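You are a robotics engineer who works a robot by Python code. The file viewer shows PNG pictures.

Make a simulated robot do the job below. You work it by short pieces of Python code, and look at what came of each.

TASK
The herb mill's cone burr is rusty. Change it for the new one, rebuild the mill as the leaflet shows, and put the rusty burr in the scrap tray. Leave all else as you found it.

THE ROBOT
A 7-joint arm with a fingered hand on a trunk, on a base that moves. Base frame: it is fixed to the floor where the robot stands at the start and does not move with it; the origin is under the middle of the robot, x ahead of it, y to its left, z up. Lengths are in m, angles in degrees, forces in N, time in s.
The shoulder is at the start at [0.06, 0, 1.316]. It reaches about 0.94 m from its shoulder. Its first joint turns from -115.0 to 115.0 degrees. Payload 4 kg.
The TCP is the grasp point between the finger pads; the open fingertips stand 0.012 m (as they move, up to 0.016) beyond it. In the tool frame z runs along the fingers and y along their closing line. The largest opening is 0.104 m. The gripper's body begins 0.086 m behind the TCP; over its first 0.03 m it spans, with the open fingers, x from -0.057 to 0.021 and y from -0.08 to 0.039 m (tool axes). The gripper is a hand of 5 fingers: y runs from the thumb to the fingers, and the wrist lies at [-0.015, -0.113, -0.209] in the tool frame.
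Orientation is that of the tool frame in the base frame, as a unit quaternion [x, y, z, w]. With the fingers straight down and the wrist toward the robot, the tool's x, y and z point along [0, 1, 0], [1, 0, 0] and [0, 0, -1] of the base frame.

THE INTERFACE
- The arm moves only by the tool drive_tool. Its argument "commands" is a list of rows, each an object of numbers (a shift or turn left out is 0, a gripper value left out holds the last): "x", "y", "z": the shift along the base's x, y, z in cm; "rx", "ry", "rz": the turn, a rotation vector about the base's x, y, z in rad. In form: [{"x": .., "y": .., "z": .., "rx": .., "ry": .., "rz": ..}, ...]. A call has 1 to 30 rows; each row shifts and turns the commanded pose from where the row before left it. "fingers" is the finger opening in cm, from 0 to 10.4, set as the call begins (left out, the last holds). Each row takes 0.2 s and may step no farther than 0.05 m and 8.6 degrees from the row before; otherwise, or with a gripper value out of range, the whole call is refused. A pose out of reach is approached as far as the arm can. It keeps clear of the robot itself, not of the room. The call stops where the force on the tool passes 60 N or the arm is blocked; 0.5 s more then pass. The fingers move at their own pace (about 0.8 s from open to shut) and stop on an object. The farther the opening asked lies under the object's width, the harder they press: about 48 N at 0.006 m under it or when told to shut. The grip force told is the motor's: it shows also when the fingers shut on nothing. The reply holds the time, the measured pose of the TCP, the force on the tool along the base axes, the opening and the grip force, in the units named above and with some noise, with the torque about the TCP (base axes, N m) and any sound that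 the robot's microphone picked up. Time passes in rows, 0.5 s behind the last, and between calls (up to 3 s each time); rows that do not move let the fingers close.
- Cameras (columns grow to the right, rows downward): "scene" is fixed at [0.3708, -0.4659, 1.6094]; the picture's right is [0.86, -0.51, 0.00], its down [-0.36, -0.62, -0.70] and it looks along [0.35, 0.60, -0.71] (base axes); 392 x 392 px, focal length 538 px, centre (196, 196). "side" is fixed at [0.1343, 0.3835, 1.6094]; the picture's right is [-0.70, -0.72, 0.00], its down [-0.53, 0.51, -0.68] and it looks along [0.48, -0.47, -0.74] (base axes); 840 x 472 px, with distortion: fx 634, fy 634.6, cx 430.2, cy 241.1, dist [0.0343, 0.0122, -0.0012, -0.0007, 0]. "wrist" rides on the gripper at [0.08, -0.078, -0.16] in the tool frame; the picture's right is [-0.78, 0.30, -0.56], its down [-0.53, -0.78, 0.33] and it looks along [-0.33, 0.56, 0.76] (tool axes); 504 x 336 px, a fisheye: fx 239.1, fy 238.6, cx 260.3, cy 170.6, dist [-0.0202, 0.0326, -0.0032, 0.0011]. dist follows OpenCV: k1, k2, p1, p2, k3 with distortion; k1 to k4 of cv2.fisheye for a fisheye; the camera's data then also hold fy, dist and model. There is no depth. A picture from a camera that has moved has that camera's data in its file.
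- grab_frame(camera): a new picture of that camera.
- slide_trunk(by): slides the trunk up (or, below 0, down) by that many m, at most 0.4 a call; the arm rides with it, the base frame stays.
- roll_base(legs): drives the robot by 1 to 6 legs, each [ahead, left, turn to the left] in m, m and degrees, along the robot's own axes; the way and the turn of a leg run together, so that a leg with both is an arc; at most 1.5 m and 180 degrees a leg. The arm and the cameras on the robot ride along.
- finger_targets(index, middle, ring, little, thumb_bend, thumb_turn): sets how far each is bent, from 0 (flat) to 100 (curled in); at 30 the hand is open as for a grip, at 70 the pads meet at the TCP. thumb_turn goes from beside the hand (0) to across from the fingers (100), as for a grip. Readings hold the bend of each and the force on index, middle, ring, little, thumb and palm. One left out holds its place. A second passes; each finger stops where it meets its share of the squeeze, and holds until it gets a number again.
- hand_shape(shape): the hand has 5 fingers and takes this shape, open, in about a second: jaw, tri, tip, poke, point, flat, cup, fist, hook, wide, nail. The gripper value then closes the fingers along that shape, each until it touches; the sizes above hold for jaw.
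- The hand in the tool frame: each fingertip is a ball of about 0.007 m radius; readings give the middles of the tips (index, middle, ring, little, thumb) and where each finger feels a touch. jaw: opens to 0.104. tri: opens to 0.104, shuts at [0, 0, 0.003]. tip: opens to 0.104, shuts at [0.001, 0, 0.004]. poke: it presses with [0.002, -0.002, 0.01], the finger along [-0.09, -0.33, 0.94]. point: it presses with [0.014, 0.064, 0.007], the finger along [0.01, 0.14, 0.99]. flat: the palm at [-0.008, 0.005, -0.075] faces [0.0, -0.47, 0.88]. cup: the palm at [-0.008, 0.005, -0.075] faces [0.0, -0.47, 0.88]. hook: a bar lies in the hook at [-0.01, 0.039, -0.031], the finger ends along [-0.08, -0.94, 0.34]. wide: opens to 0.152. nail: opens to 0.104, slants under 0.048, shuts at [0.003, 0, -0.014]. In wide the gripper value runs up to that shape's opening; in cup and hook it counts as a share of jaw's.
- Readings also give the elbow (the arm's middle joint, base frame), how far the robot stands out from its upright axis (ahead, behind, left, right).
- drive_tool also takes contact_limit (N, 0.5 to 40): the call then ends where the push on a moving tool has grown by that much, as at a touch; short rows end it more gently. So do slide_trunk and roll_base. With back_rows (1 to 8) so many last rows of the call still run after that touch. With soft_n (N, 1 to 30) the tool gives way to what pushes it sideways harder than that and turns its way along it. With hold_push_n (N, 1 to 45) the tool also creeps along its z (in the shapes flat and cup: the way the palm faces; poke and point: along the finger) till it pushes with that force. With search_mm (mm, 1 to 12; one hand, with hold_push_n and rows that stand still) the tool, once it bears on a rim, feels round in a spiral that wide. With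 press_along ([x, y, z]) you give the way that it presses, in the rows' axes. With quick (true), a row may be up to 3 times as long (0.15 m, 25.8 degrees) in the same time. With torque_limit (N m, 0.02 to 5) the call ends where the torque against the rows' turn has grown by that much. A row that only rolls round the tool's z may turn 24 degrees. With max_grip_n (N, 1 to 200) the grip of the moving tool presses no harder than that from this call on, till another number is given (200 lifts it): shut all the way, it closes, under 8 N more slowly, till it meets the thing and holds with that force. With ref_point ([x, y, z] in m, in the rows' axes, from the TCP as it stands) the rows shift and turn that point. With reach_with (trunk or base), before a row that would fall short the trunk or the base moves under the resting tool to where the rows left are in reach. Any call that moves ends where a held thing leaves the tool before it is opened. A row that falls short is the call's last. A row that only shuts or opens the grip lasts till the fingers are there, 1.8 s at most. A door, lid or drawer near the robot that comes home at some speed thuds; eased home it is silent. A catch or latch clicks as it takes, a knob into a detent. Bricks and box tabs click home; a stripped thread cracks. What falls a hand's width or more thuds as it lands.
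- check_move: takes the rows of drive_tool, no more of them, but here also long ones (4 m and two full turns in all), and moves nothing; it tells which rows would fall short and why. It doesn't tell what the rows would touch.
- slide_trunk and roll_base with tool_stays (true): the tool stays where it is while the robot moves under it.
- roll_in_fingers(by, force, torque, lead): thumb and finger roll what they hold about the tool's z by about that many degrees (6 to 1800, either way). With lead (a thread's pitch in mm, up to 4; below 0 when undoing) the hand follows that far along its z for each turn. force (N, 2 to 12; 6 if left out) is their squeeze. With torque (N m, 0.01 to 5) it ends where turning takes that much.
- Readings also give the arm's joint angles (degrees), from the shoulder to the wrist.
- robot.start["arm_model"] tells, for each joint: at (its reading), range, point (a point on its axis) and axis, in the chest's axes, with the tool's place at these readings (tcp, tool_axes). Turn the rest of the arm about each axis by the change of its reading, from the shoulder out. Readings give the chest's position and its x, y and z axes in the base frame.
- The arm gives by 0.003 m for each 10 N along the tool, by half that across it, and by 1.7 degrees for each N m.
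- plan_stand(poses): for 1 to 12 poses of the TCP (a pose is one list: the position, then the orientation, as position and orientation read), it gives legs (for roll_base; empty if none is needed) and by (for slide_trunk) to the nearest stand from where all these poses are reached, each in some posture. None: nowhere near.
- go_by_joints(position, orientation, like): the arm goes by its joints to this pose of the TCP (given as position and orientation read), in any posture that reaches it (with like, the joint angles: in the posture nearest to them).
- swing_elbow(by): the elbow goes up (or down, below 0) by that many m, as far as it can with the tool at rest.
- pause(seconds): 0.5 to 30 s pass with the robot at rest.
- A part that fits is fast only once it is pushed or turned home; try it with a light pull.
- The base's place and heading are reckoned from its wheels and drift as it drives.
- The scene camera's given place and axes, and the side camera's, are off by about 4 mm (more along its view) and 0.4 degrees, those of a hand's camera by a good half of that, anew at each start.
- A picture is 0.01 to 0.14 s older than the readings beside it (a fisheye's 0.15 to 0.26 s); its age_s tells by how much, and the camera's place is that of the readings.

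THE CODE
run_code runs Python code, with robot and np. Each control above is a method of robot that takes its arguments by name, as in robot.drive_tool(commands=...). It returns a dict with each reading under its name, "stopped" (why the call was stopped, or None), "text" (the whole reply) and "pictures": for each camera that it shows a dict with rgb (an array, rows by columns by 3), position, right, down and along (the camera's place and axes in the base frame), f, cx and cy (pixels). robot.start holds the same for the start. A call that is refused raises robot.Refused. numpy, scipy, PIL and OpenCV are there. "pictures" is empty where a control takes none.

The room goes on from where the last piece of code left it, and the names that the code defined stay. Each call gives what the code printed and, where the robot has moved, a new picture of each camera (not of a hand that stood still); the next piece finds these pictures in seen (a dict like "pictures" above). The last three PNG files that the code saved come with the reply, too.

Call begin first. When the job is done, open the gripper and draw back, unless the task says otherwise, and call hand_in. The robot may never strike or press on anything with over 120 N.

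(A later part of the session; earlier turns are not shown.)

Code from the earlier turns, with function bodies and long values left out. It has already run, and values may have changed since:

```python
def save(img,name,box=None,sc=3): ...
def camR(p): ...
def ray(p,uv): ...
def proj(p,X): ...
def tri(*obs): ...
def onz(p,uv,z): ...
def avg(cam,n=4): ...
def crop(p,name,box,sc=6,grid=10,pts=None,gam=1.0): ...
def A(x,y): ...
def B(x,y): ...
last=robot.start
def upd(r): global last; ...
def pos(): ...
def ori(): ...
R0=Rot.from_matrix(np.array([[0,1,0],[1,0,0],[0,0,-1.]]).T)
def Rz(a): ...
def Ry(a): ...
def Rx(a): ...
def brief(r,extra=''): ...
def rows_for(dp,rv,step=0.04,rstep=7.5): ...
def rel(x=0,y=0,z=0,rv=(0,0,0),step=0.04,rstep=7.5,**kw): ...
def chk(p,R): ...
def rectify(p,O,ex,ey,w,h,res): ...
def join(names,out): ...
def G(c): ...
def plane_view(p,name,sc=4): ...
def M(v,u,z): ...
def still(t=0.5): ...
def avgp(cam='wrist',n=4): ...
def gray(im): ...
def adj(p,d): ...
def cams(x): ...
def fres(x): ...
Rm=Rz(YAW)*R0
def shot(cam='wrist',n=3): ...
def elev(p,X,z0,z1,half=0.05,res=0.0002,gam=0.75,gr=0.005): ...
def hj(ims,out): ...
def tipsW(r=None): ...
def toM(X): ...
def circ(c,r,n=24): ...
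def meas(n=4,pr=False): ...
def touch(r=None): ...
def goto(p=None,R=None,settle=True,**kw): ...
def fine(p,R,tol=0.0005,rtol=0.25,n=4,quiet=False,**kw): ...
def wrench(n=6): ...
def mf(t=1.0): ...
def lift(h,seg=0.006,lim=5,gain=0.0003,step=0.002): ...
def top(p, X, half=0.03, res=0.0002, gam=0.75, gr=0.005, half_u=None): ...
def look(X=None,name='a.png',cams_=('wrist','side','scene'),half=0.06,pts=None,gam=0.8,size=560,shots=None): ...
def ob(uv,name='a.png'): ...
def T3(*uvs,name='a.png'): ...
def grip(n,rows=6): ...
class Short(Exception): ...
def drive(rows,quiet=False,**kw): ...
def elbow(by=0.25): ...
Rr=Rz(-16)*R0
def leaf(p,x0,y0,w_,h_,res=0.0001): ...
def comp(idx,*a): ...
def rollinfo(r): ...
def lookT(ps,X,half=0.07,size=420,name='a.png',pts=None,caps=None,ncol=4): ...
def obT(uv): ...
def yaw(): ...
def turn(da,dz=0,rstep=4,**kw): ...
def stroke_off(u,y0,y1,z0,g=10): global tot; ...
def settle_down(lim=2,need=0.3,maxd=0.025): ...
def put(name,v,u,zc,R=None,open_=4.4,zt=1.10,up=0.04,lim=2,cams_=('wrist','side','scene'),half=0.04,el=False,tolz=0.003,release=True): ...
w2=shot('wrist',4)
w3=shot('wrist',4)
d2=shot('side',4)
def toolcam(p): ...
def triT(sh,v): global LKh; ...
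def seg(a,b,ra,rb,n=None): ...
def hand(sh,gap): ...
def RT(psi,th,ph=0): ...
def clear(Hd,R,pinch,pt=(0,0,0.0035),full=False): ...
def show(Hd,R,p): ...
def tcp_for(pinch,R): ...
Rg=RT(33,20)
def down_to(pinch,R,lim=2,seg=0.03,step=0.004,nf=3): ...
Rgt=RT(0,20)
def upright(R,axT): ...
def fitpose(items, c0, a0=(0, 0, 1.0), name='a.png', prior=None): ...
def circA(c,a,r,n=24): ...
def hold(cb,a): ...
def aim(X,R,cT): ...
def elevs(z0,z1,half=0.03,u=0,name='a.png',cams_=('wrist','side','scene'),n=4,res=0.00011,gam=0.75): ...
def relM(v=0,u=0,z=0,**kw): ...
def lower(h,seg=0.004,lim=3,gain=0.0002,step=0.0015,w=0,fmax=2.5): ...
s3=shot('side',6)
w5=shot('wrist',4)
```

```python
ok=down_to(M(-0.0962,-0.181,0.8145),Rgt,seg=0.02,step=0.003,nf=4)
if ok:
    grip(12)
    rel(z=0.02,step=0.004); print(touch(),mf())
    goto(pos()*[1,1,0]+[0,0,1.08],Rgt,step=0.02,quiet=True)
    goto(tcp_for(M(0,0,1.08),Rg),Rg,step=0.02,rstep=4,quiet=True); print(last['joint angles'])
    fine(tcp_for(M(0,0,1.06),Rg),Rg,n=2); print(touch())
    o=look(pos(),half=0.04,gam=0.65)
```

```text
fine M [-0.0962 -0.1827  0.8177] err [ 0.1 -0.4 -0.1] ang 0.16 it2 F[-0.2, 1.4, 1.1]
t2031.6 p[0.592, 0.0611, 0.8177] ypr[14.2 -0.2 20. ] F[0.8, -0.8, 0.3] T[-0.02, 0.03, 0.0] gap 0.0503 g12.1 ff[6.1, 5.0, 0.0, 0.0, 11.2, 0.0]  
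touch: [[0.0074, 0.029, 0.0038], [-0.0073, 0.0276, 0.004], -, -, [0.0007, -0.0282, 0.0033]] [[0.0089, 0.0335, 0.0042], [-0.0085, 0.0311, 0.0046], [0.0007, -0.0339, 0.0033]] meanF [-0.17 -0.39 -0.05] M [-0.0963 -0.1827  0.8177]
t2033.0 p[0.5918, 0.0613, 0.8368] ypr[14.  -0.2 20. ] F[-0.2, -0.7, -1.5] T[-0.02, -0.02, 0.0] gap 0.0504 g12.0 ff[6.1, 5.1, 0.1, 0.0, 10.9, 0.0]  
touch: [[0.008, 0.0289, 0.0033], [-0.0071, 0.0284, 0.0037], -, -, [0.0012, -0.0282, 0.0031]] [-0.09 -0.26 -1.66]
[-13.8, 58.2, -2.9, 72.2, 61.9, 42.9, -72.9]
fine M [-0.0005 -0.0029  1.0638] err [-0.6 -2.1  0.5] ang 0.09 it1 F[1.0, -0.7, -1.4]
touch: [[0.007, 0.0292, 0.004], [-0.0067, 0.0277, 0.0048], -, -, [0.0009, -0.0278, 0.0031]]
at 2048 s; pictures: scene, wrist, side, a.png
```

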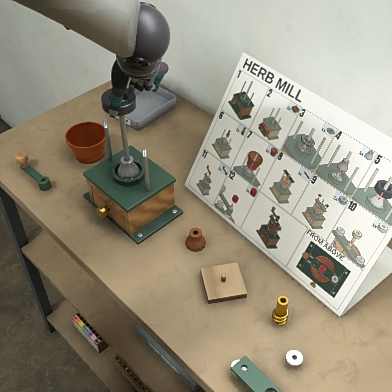

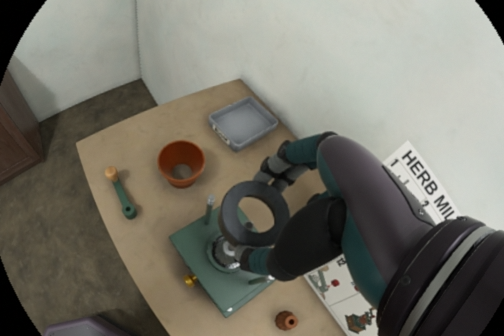

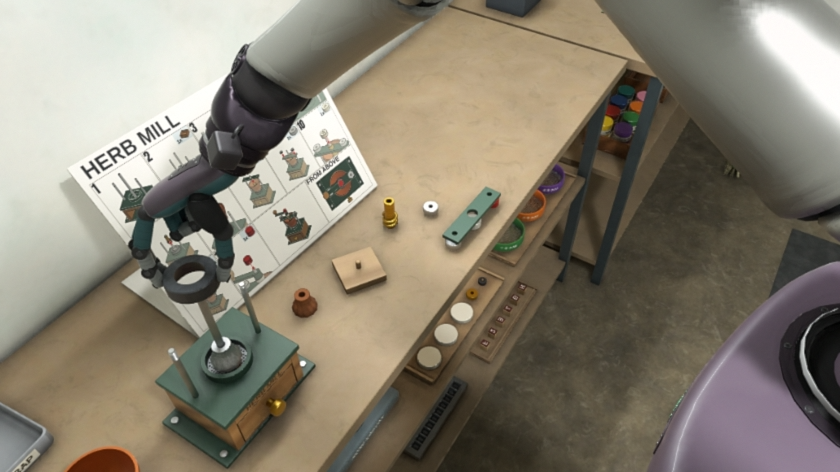

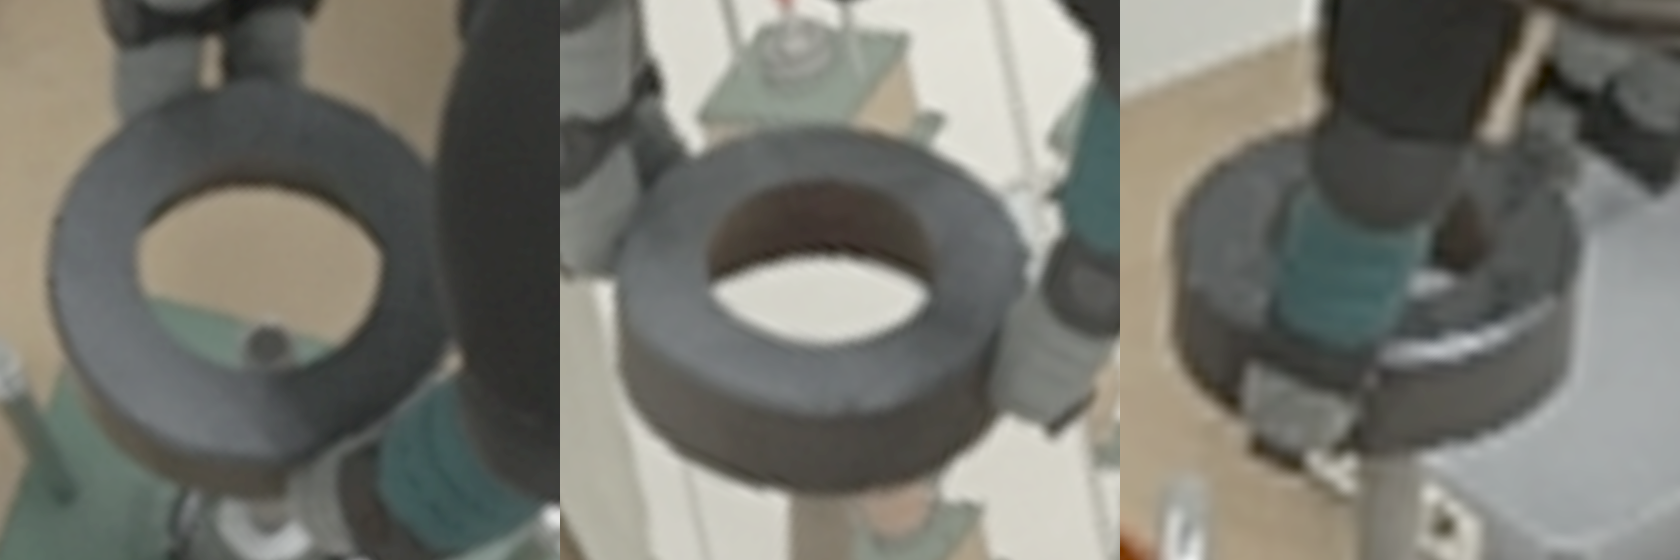

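```python
c_,a_=fitpose([(0,0.016,[(137,262),(260,151),(382,262),(262,372),(707,262),(820,178),(937,265),(822,346)]),
(-0.002,0.0292,[(50,265),(255,82),(618,280),(820,125),(1027,270),(1172,250),(1582,250)]),(-0.020,0.029,[(820,495),(700,465),(1380,452),(1500,430),(230,500)])],pos())
cT,aT=hold(c_,a_); print(cT,aT)
def down_obj(X,R,cT,lim=2,seg=0.03,step=0.004,nf=3,F0=0):
    p=aim(X,R,cT)
    while pos()[2]-p[2]>0.003:
        q=p.copy(); q[2]=max(p[2],pos()[2]-seg)
        r=goto(q,R,step=step,contact_limit=lim,quiet=True)
        if r['stopped']:
            F=mf(); print('stopped',F,last['finger forces'],touch())
            if np.linalg.norm(F-[0,0,F0])>0.8: return False
    fine(p,R,n=nf,contact_limit=lim); return True
ok=down_obj(M(0,0,0.955),Rg,cT,F0=-1.6)
o=elevs(0.86,0.99,half=0.04,res=0.00015)
```

```text
ref M [-0.0018  0.0004  1.072 ] axis(v,u) [0.3908 1.9793] res [ 0.1  0.8  1.5  0.8  0.5 -0.8  0.2  1.3 -0.6  0.5  0.1 -1.1 -0.4  0.4
 -0.1 -0.9 -0.6 -0.6 -0.4 -0.3 -0.   0.1]
[ 0.0061  0.0007 -0.0065] [ 0.3659  0.023  -0.9304]
fine M [ 0.0003 -0.0045  0.9465] err [-0.7 -1.4 -0.3] ang 0.21 it2 F[0.9, 1.0, -1.6]
{'wrist': [0.34, -0.94], 'side': [-0.46, -0.89], 'scene': [0.83, -0.56]} = picture right in (v,u)
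at 2070 s; pictures: scene, wrist, side, a.png
```

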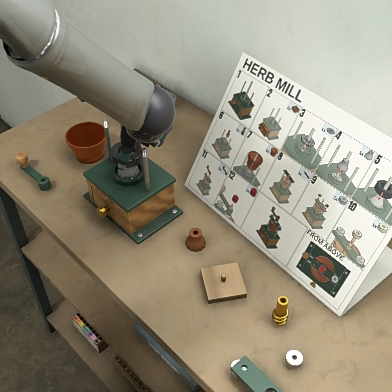

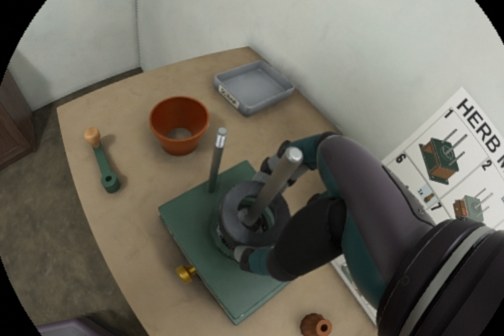

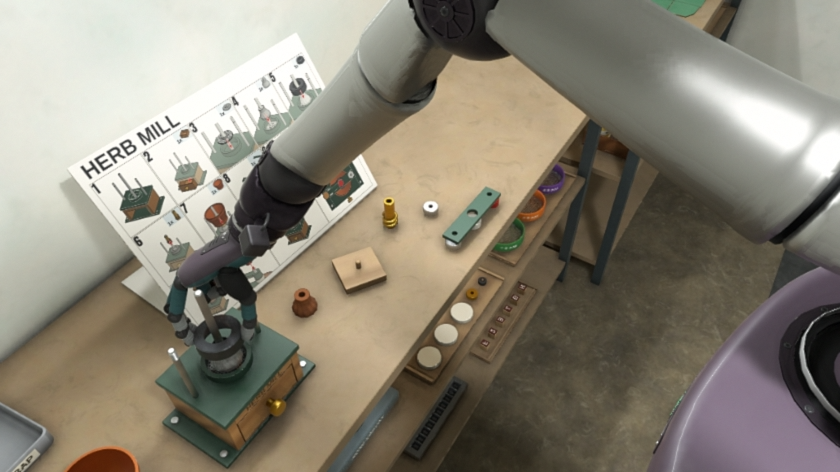

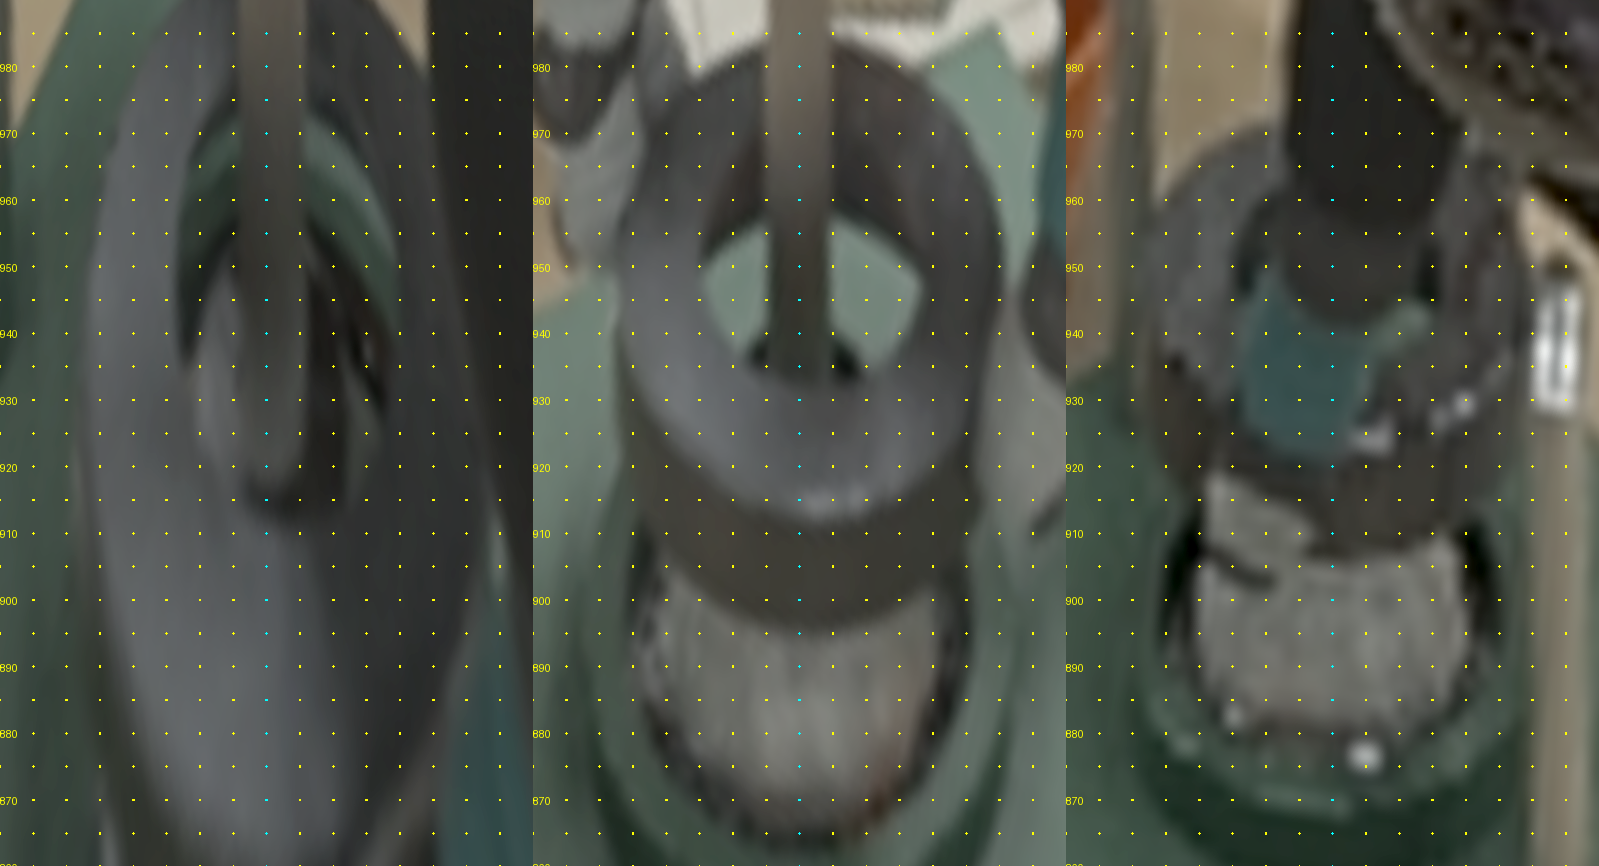

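```python
relM(0.0005,0.0018,-0.004,quiet=True,contact_limit=2); still(1)
ok=lower(0.027,seg=0.009,w=1.6,step=0.002,lim=2)
o=elevs(0.86,0.96,half=0.04,res=0.00015,gam=0.6); print(toM(pos()))
```

```text
[ 0.0014 -0.0027  0.9333] Fvuz [-0.04  0.02 -1.47] [-0.02, -0.03, 0.01] [6.4, 5.8, 0.0, 0.0, 11.4, 0.1] 0.0499 []
[ 0.0006 -0.0024  0.923 ] Fvuz [ 0.01  0.25 -1.56] [-0.02, 0.01, -0.02] [6.6, 5.4, 0.1, 0.1, 11.3, 0.0] 0.0499 []
[ 0.0009 -0.0018  0.9179] Fvuz [ 0.13  0.02 -1.46] [-0.01, -0.03, -0.02] [6.4, 5.9, 0.1, 0.1, 11.5, 0.0] 0.0498 []
[ 0.0008 -0.0014  0.9156] Fvuz [ 0.    0.18 -1.74] [-0.01, -0.02, 0.03] [6.3, 5.8, 0.1, 0.0, 11.5, 0.0] 0.0498 []
{'wrist': [0.3, -0.95], 'side': [-0.46, -0.89], 'scene': [0.83, -0.56]} = picture right in (v,u)
[[ 0.0008 -0.0014  0.9156]]
at 2082 s; pictures: scene, wrist, side, a.png
```

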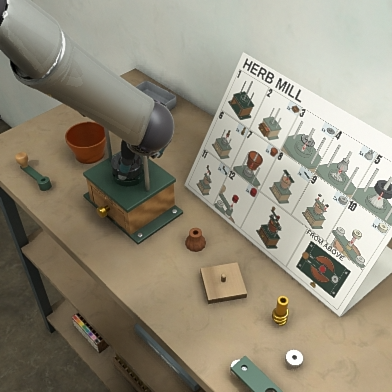

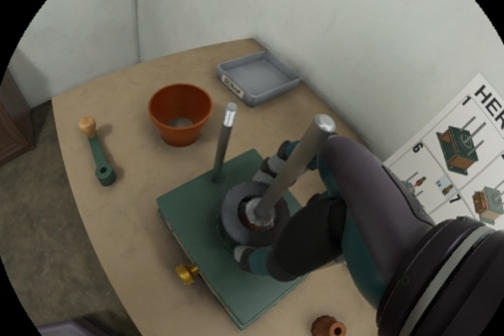

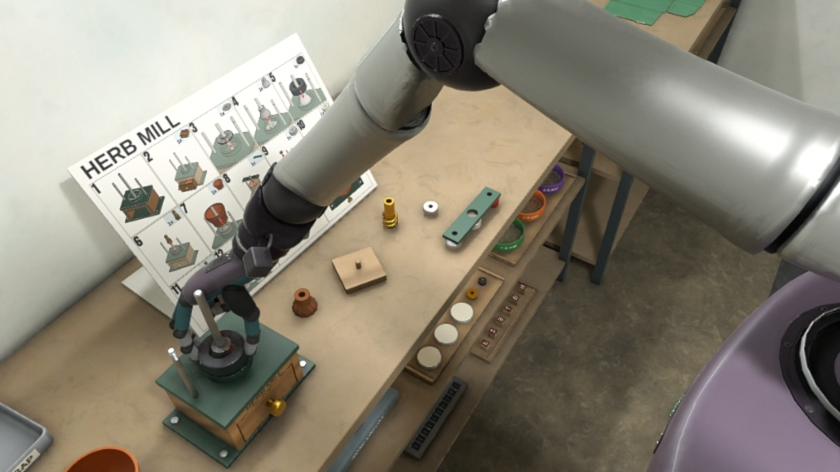

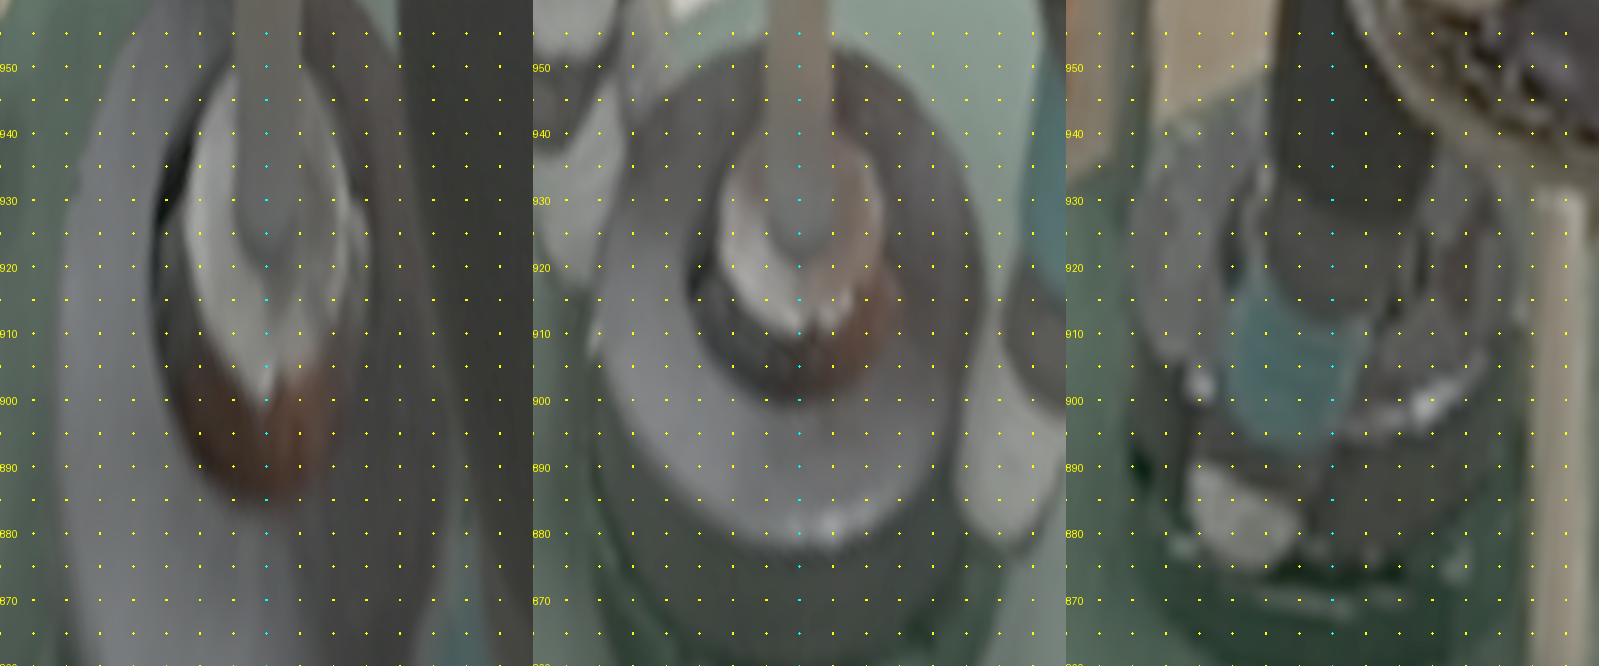

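```python
relM(0.0004,-0.001,-0.0005,quiet=True,contact_limit=2); print(mf(1.5),toM(pos()))
settle_down(2,need=-0.3,maxd=0.006); print(wrench(4),last['finger forces'])
o=elevs(0.86,0.96,half=0.04,res=0.00015,gam=0.6); print(toM(pos()))
```

```text
[ 0.16 -0.03 -1.52] [[ 0.0001 -0.0031  0.9165]]
t2085.2 p[0.6435, 0.2603, 0.9134] ypr[47.1 -0.  20.2] F[0.7, -0.3, -2.2] T[-0.02, 0.01, -0.03] gap 0.0499 g12.3 ff[5.9, 6.5, 0.0, 0.0, 11.6, 0.0] STOP:stopped in row 4: the force on the tool changed by as much as was asked; the commanded pose now lies on the row's line, as far along as the tool got 
meanF [-0.14 -0.86 -1.84] [ 0.0018 -0.0019  0.9135]
  meanF [ 0.83  0.9  -0.19] [ 0.0017 -0.0022  0.9133]
(array([ 1.   ,  1.025, -0.1  ]), array([ 0.03  , -0.0575,  0.015 ])) [6.7, 7.2, 0.1, 0.0, 11.2, 0.0]
{'wrist': [0.32, -0.95], 'side': [-0.46, -0.89], 'scene': [0.83, -0.56]} = picture right in (v,u)
[[ 0.0017 -0.0022  0.9133]]
at 2091 s; pictures: scene, wrist, side, a.png
```

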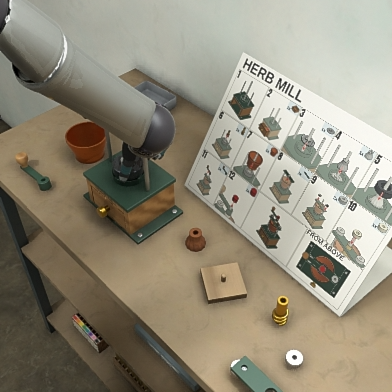

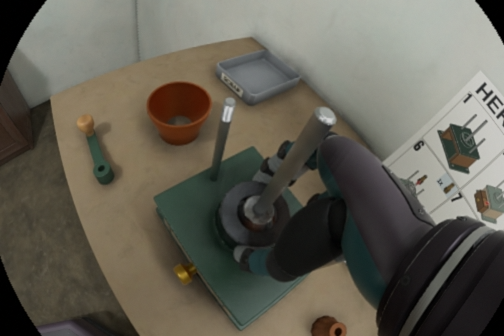

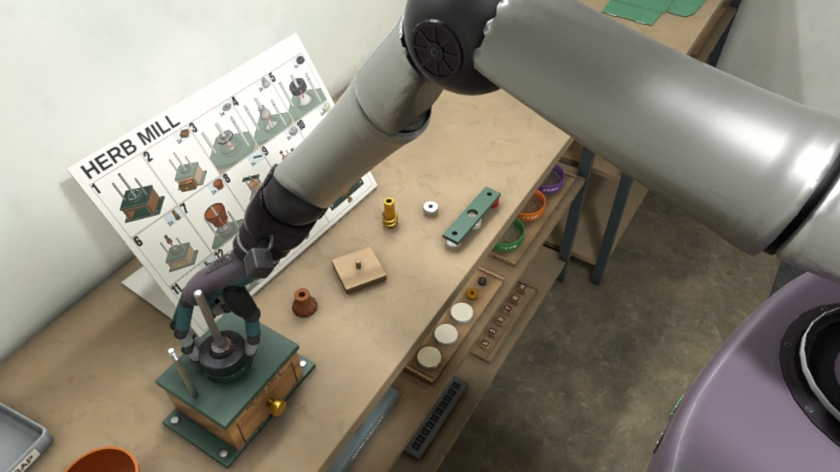

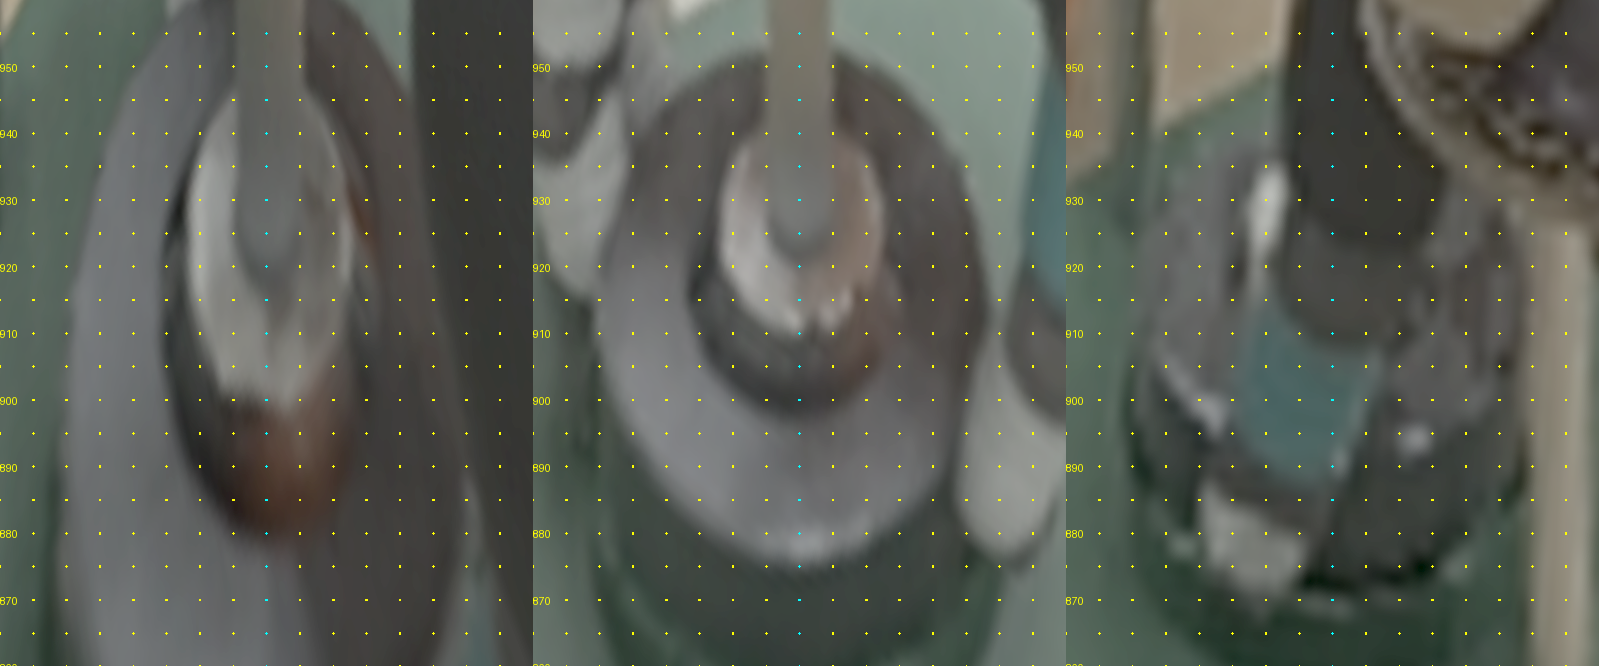

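```python
rel(z=-0.0005,quiet=True); print(mf())
drive([{}]*4,fingers=0,max_grip_n=4,quiet=True)
drive([{}]*5,fingers=7.0)
rel(z=0.15,step=0.005,contact_limit=3); still(1)
goto(M(-0.03,-0.15,1.07),Rz(20)*Ry(-10)*R0,quiet=True,fingers=3.6)
s3=shot('side',6)
goto(M(0.0,-0.16,0.92),Rz(22)*Ry(-15)*R0,step=0.02,quiet=True,contact_limit=3); still(1.5); print(last['joint angles'])
w5=shot('wrist',4)
hj([elev(p,M(0,0,0),0.86,0.96,0.04,0.0002) for p in (w5,w2,s3,d2)],'a.png')
hj([top(p,M(0,0,0.9165),0.04,0.0002) for p in (w5,w2,s3,d2)],'b.png')
```

```text
[0.71 1.2  0.36]
t2095.0 p[0.6434, 0.26, 0.913] ypr[47.1  0.  20.2] F[-1.1, 0.3, 0.7] T[-0.03, -0.03, 0.01] gap 0.0724 g0.1 ff[0.1, 0.1, 0.0, 0.0, 0.0, 0.0]  
t2101.5 p[0.6435, 0.2612, 1.0631] ypr[47.1 -0.  20.2] F[0.3, -0.4, 0.3] T[0.0, -0.01, -0.04] gap 0.0724 g0.1 ff[0.0, 0.0, 0.0, 0.0, 0.1, 0.1]  
[-17.2, 74.3, -17.3, 85.6, 151.4, 37.9, -148.7]
at 2116 s; pictures: scene, wrist, side, a.png, b.png
```

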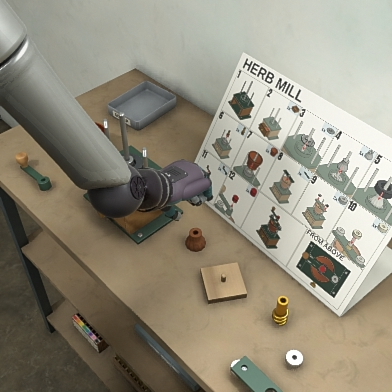

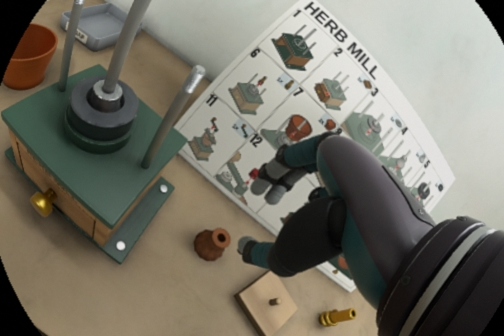

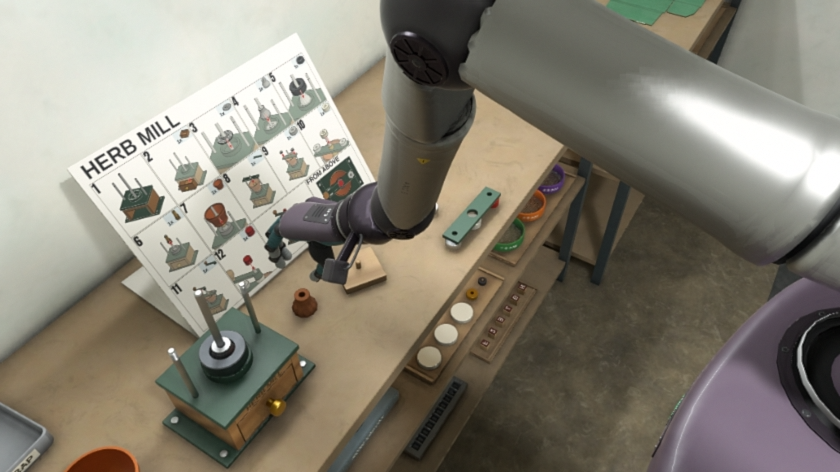

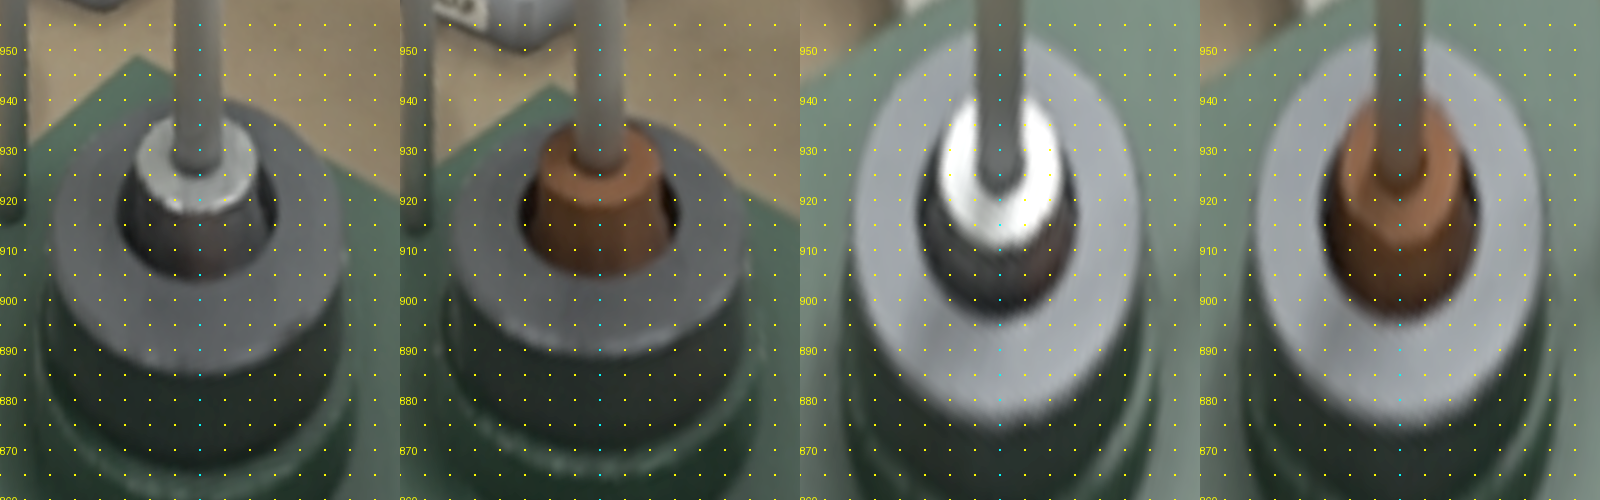

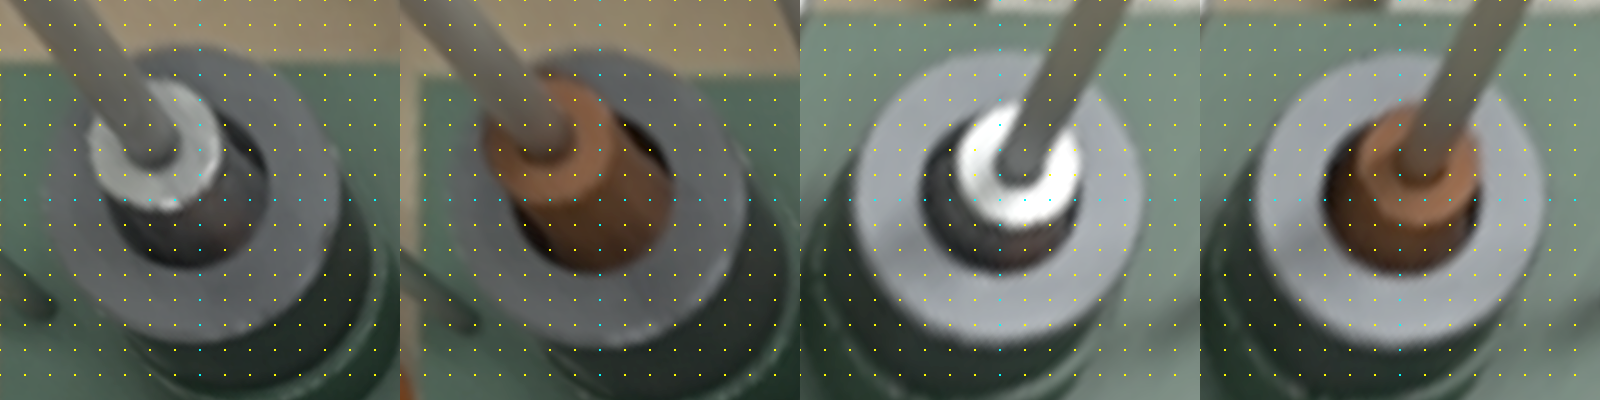

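```python
goto(M(-0.03,-0.2,0.98),Rz(0)*R0,quiet=True); print(last['joint angles'])
goto(M(0.009,-0.3845,0.93),Rr,quiet=True,fingers=3.6); print(last['joint angles'])
fine(M(0.009,-0.3845,0.885),Rr,n=2)
o=look(M(0.009,-0.3845,0.85),half=0.04)
```

```text
[-17.8, 60.4, -16.8, 91.5, 144.7, 10.3, -129.1]
[8.5, 74.1, -1.2, 65.5, 130.6, -4.5, -124.1]
fine M [ 0.0095 -0.3897  0.8853] err [ 1.7 -4.9  0.3] ang 0.19 it1 F[0.2, -0.6, -1.3]
at 2129 s; pictures: scene, wrist, side, a.png
```

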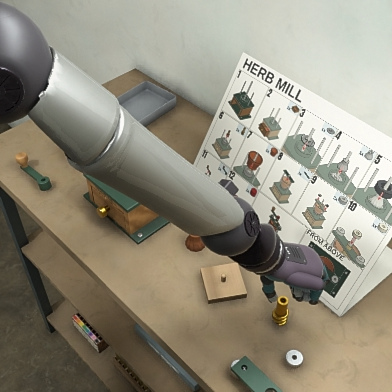

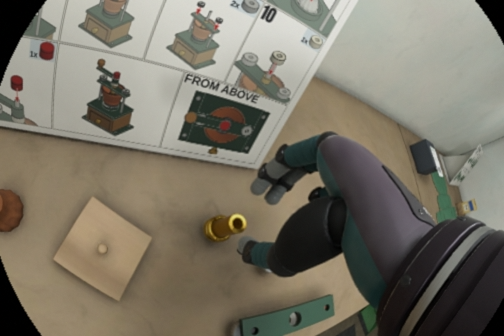

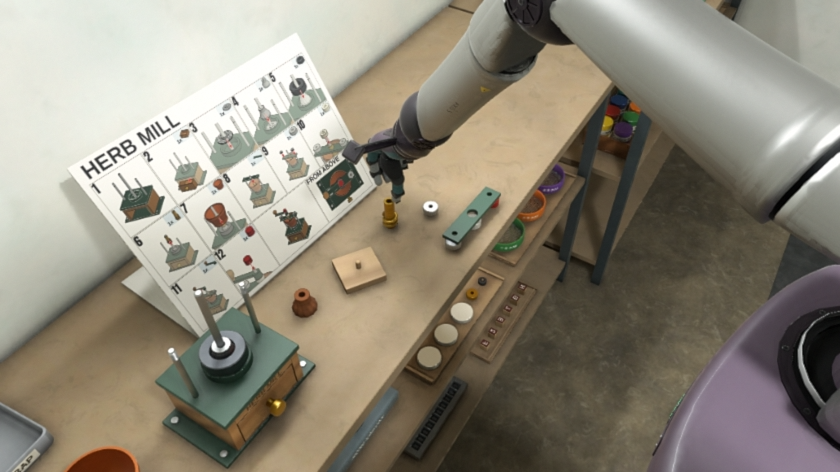

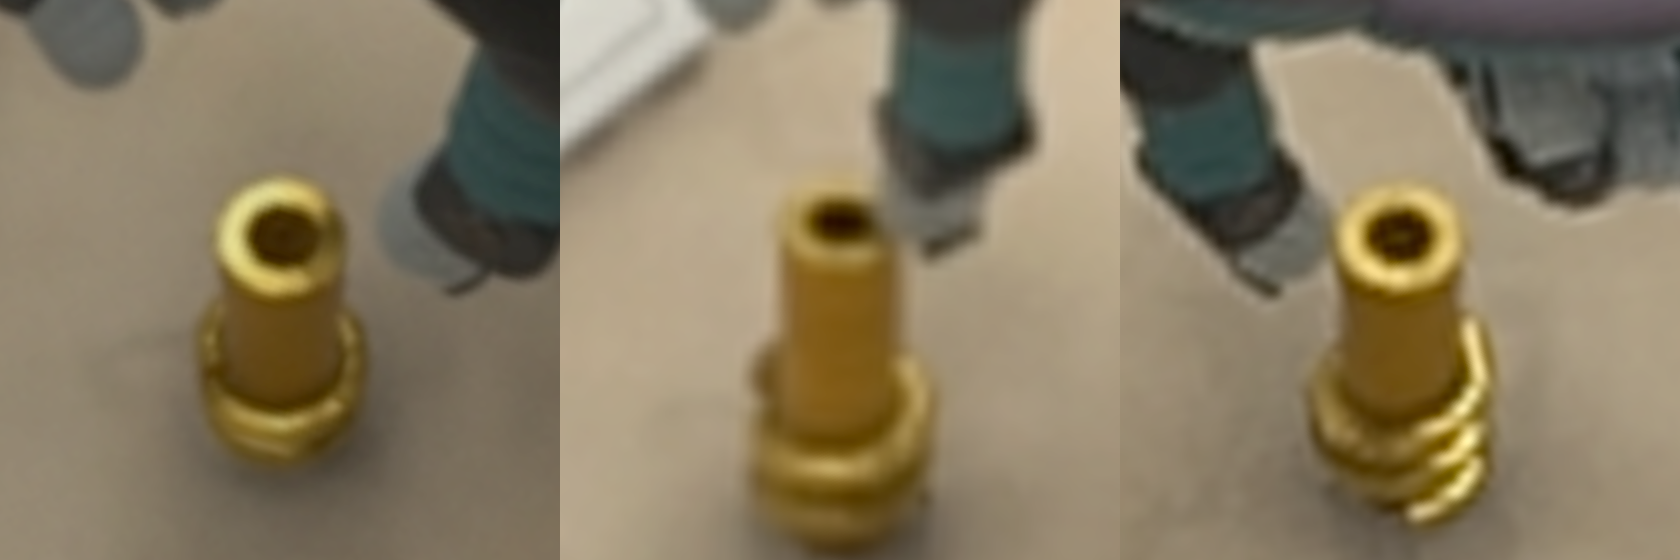

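```python
ts=T3((283,235),(840,219),(1399,236))
hy=Rr.apply([0,1,0])
tgt=np.array([ts[0],ts[1],0.849])+0.0005*hy
fine(tgt+[0,0,0.028],Rr,n=3)
goto(tgt,Rr,step=0.004,contact_limit=2,quiet=True)
fine(tgt,Rr,n=4)
drive([{}]*6,fingers=0,max_grip_n=4,quiet=True); still(1); print(touch(),last['finger forces'])
grip(9)
rel(z=0.02,step=0.004); print(touch(),mf())
goto(pos()*[1,1,0]+[0,0,1.11],Rr,step=0.02,quiet=True)
goto(M(0,0,1.11),Rm,step=0.02,rstep=4,quiet=True); print(last['joint angles'])
fine(M(0,0,1.092),Rm,n=3); print(touch())
o=elevs(1.02,1.12,half=0.025,res=0.0001)
```

```text
M [ 0.0087 -0.3847  0.862 ] W [ 0.7428 -0.1094  0.862 ] tool [ 0.004  -0.0032  0.0232] [0.0003, 0.0003, 0.0003]
fine M [ 0.009  -0.3858  0.8769] err [ 0.1 -0.9 -0.1] ang 0.10 it2 F[-0.3, -0.3, 0.1]
fine M [ 0.0089 -0.3852  0.8488] err [-0.1 -0.3 -0.2] ang 0.10 it2 F[0.4, -0.1, -0.3]
touch: [[0.005, 0.0055, 0.0041], [-0.0055, 0.0057, 0.0047], -, -, [0.0001, -0.0092, 0.0033]] [1.5, 2.4, 0.1, 0.1, 2.9, 0.0]
t2153.1 p[0.7431, -0.11, 0.8487] ypr[-16.1   0.    0. ] F[-0.4, 0.2, -0.3] T[0.01, 0.0, 0.01] gap 0.0102 g6.1 ff[2.6, 3.9, 0.0, 0.1, 5.5, 0.0]  
touch: [[0.0044, 0.0061, 0.0039], [-0.005, 0.0065, 0.0037], -, -, [-0.0003, -0.0092, 0.0027]] [[0.0077, 0.0096, 0.0037], [-0.0084, 0.0088, 0.0044], [0.0005, -0.0143, 0.0033]] meanF [ 0.02  0.01 -0.22] M [ 0.0089 -0.3853  0.8487]
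t2154.5 p[0.7427, -0.109, 0.8678] ypr[-16.1  -0.   -0.2] F[-0.6, -0.1, -0.6] T[0.0, -0.02, -0.03] gap 0.0104 g9.2 ff[3.9, 6.4, 0.0, 0.0, 7.9, 0.0]  
touch: [[0.0048, 0.0057, 0.0029], [-0.005, 0.0064, 0.0038], -, -, [-0.0001, -0.0084, 0.0029]] [-0.02  0.09 -0.62]
[-15.4, 46.3, 14.4, 87.0, 120.1, -18.0, -118.5]
fine M [0.0003 0.0006 1.0916] err [ 0.1  0.7 -0.4] ang 0.33 it2 F[0.3, -0.4, -0.5]
touch: [[0.0048, 0.0062, 0.0049], [-0.0052, 0.0062, 0.0037], -, -, [-0.0001, -0.0092, 0.0021]]
{'wrist': [-0.73, -0.68], 'side': [-0.46, -0.89], 'scene': [0.83, -0.56]} = picture right in (v,u)
at 2175 s; pictures: scene, wrist, side, a.png
```

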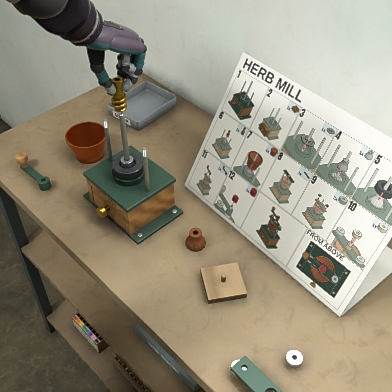

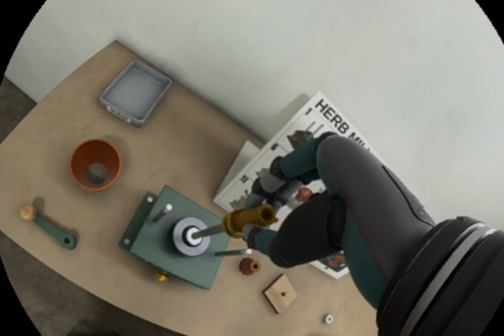

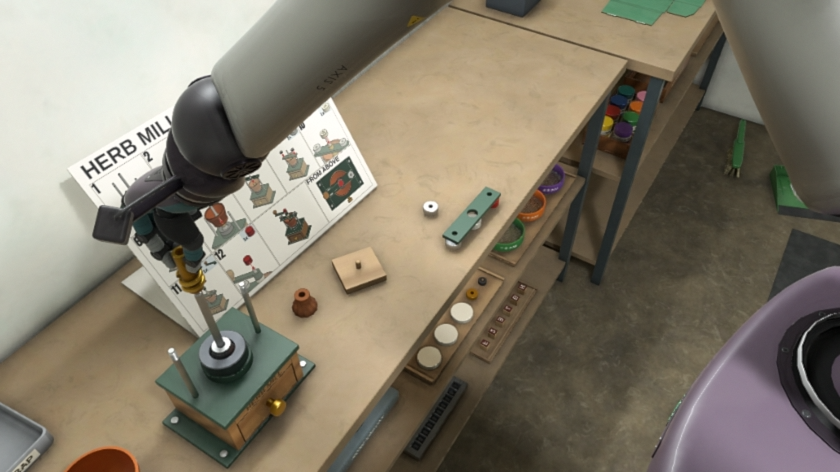

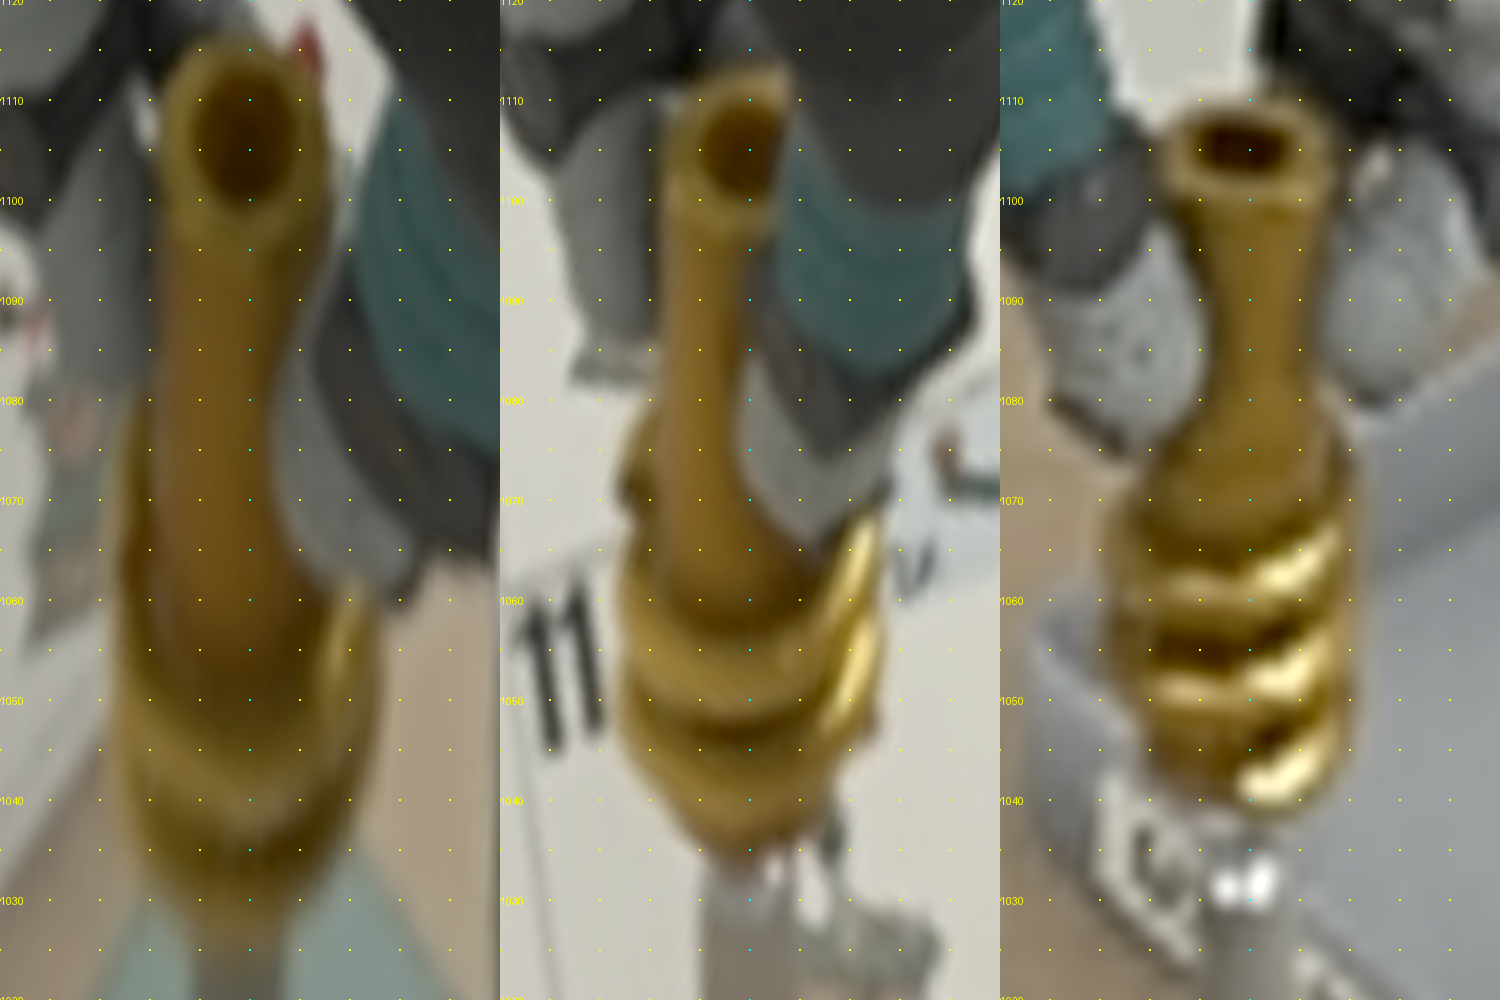

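```python
relM(0.0016,-0.0004,-0.007,quiet=True,step=0.002); print(mf(1.5),toM(pos())[0])
o=elevs(1.02,1.12,half=0.025,res=0.0001,name='b.png')
ok=lower(0.02,w=0.9,lim=2,step=0.001)
o=elevs(1.0,1.10,half=0.025,res=0.0001)
```

```text
[-0.03 -0.05 -0.87] [0.0024 0.0007 1.0863]
{'wrist': [-0.74, -0.67], 'side': [-0.46, -0.89], 'scene': [0.83, -0.56]} = picture right in (v,u)
[0.0029 0.0006 1.0798] Fvuz [-0.27  0.51 -0.38] [-0.01, 0.02, 0.01] [3.4, 5.3, 0.0, 0.1, 7.3, 0.0] 0.0093 []
[0.0033 0.0004 1.0777] Fvuz [-0.12 -0.   -0.91] [-0.01, 0.0, -0.01] [3.4, 5.8, 0.0, 0.1, 7.2, 0.1] 0.0093 []
[0.0023 0.0008 1.0717] Fvuz [-0.16  0.29 -0.92] [0.02, -0.05, 0.02] [4.0, 5.2, 0.0, 0.1, 7.8, 0.1] 0.0084 []
[ 0.0015 -0.0004  1.0694] Fvuz [-0.01  0.07 -1.  ] [0.0, -0.02, -0.01] [4.0, 5.1, 0.0, 0.0, 7.8, 0.0] 0.0084 []
[ 0.002  -0.0002  1.0646] Fvuz [-0.15  0.02 -0.98] [0.01, 0.0, -0.02] [3.8, 5.2, 0.0, 0.0, 7.8, 0.1] 0.0083 []
{'wrist': [-0.74, -0.68], 'side': [-0.46, -0.89], 'scene': [0.83, -0.56]} = picture right in (v,u)
at 2189 s; pictures: scene, wrist, side, b.png, a.png
```

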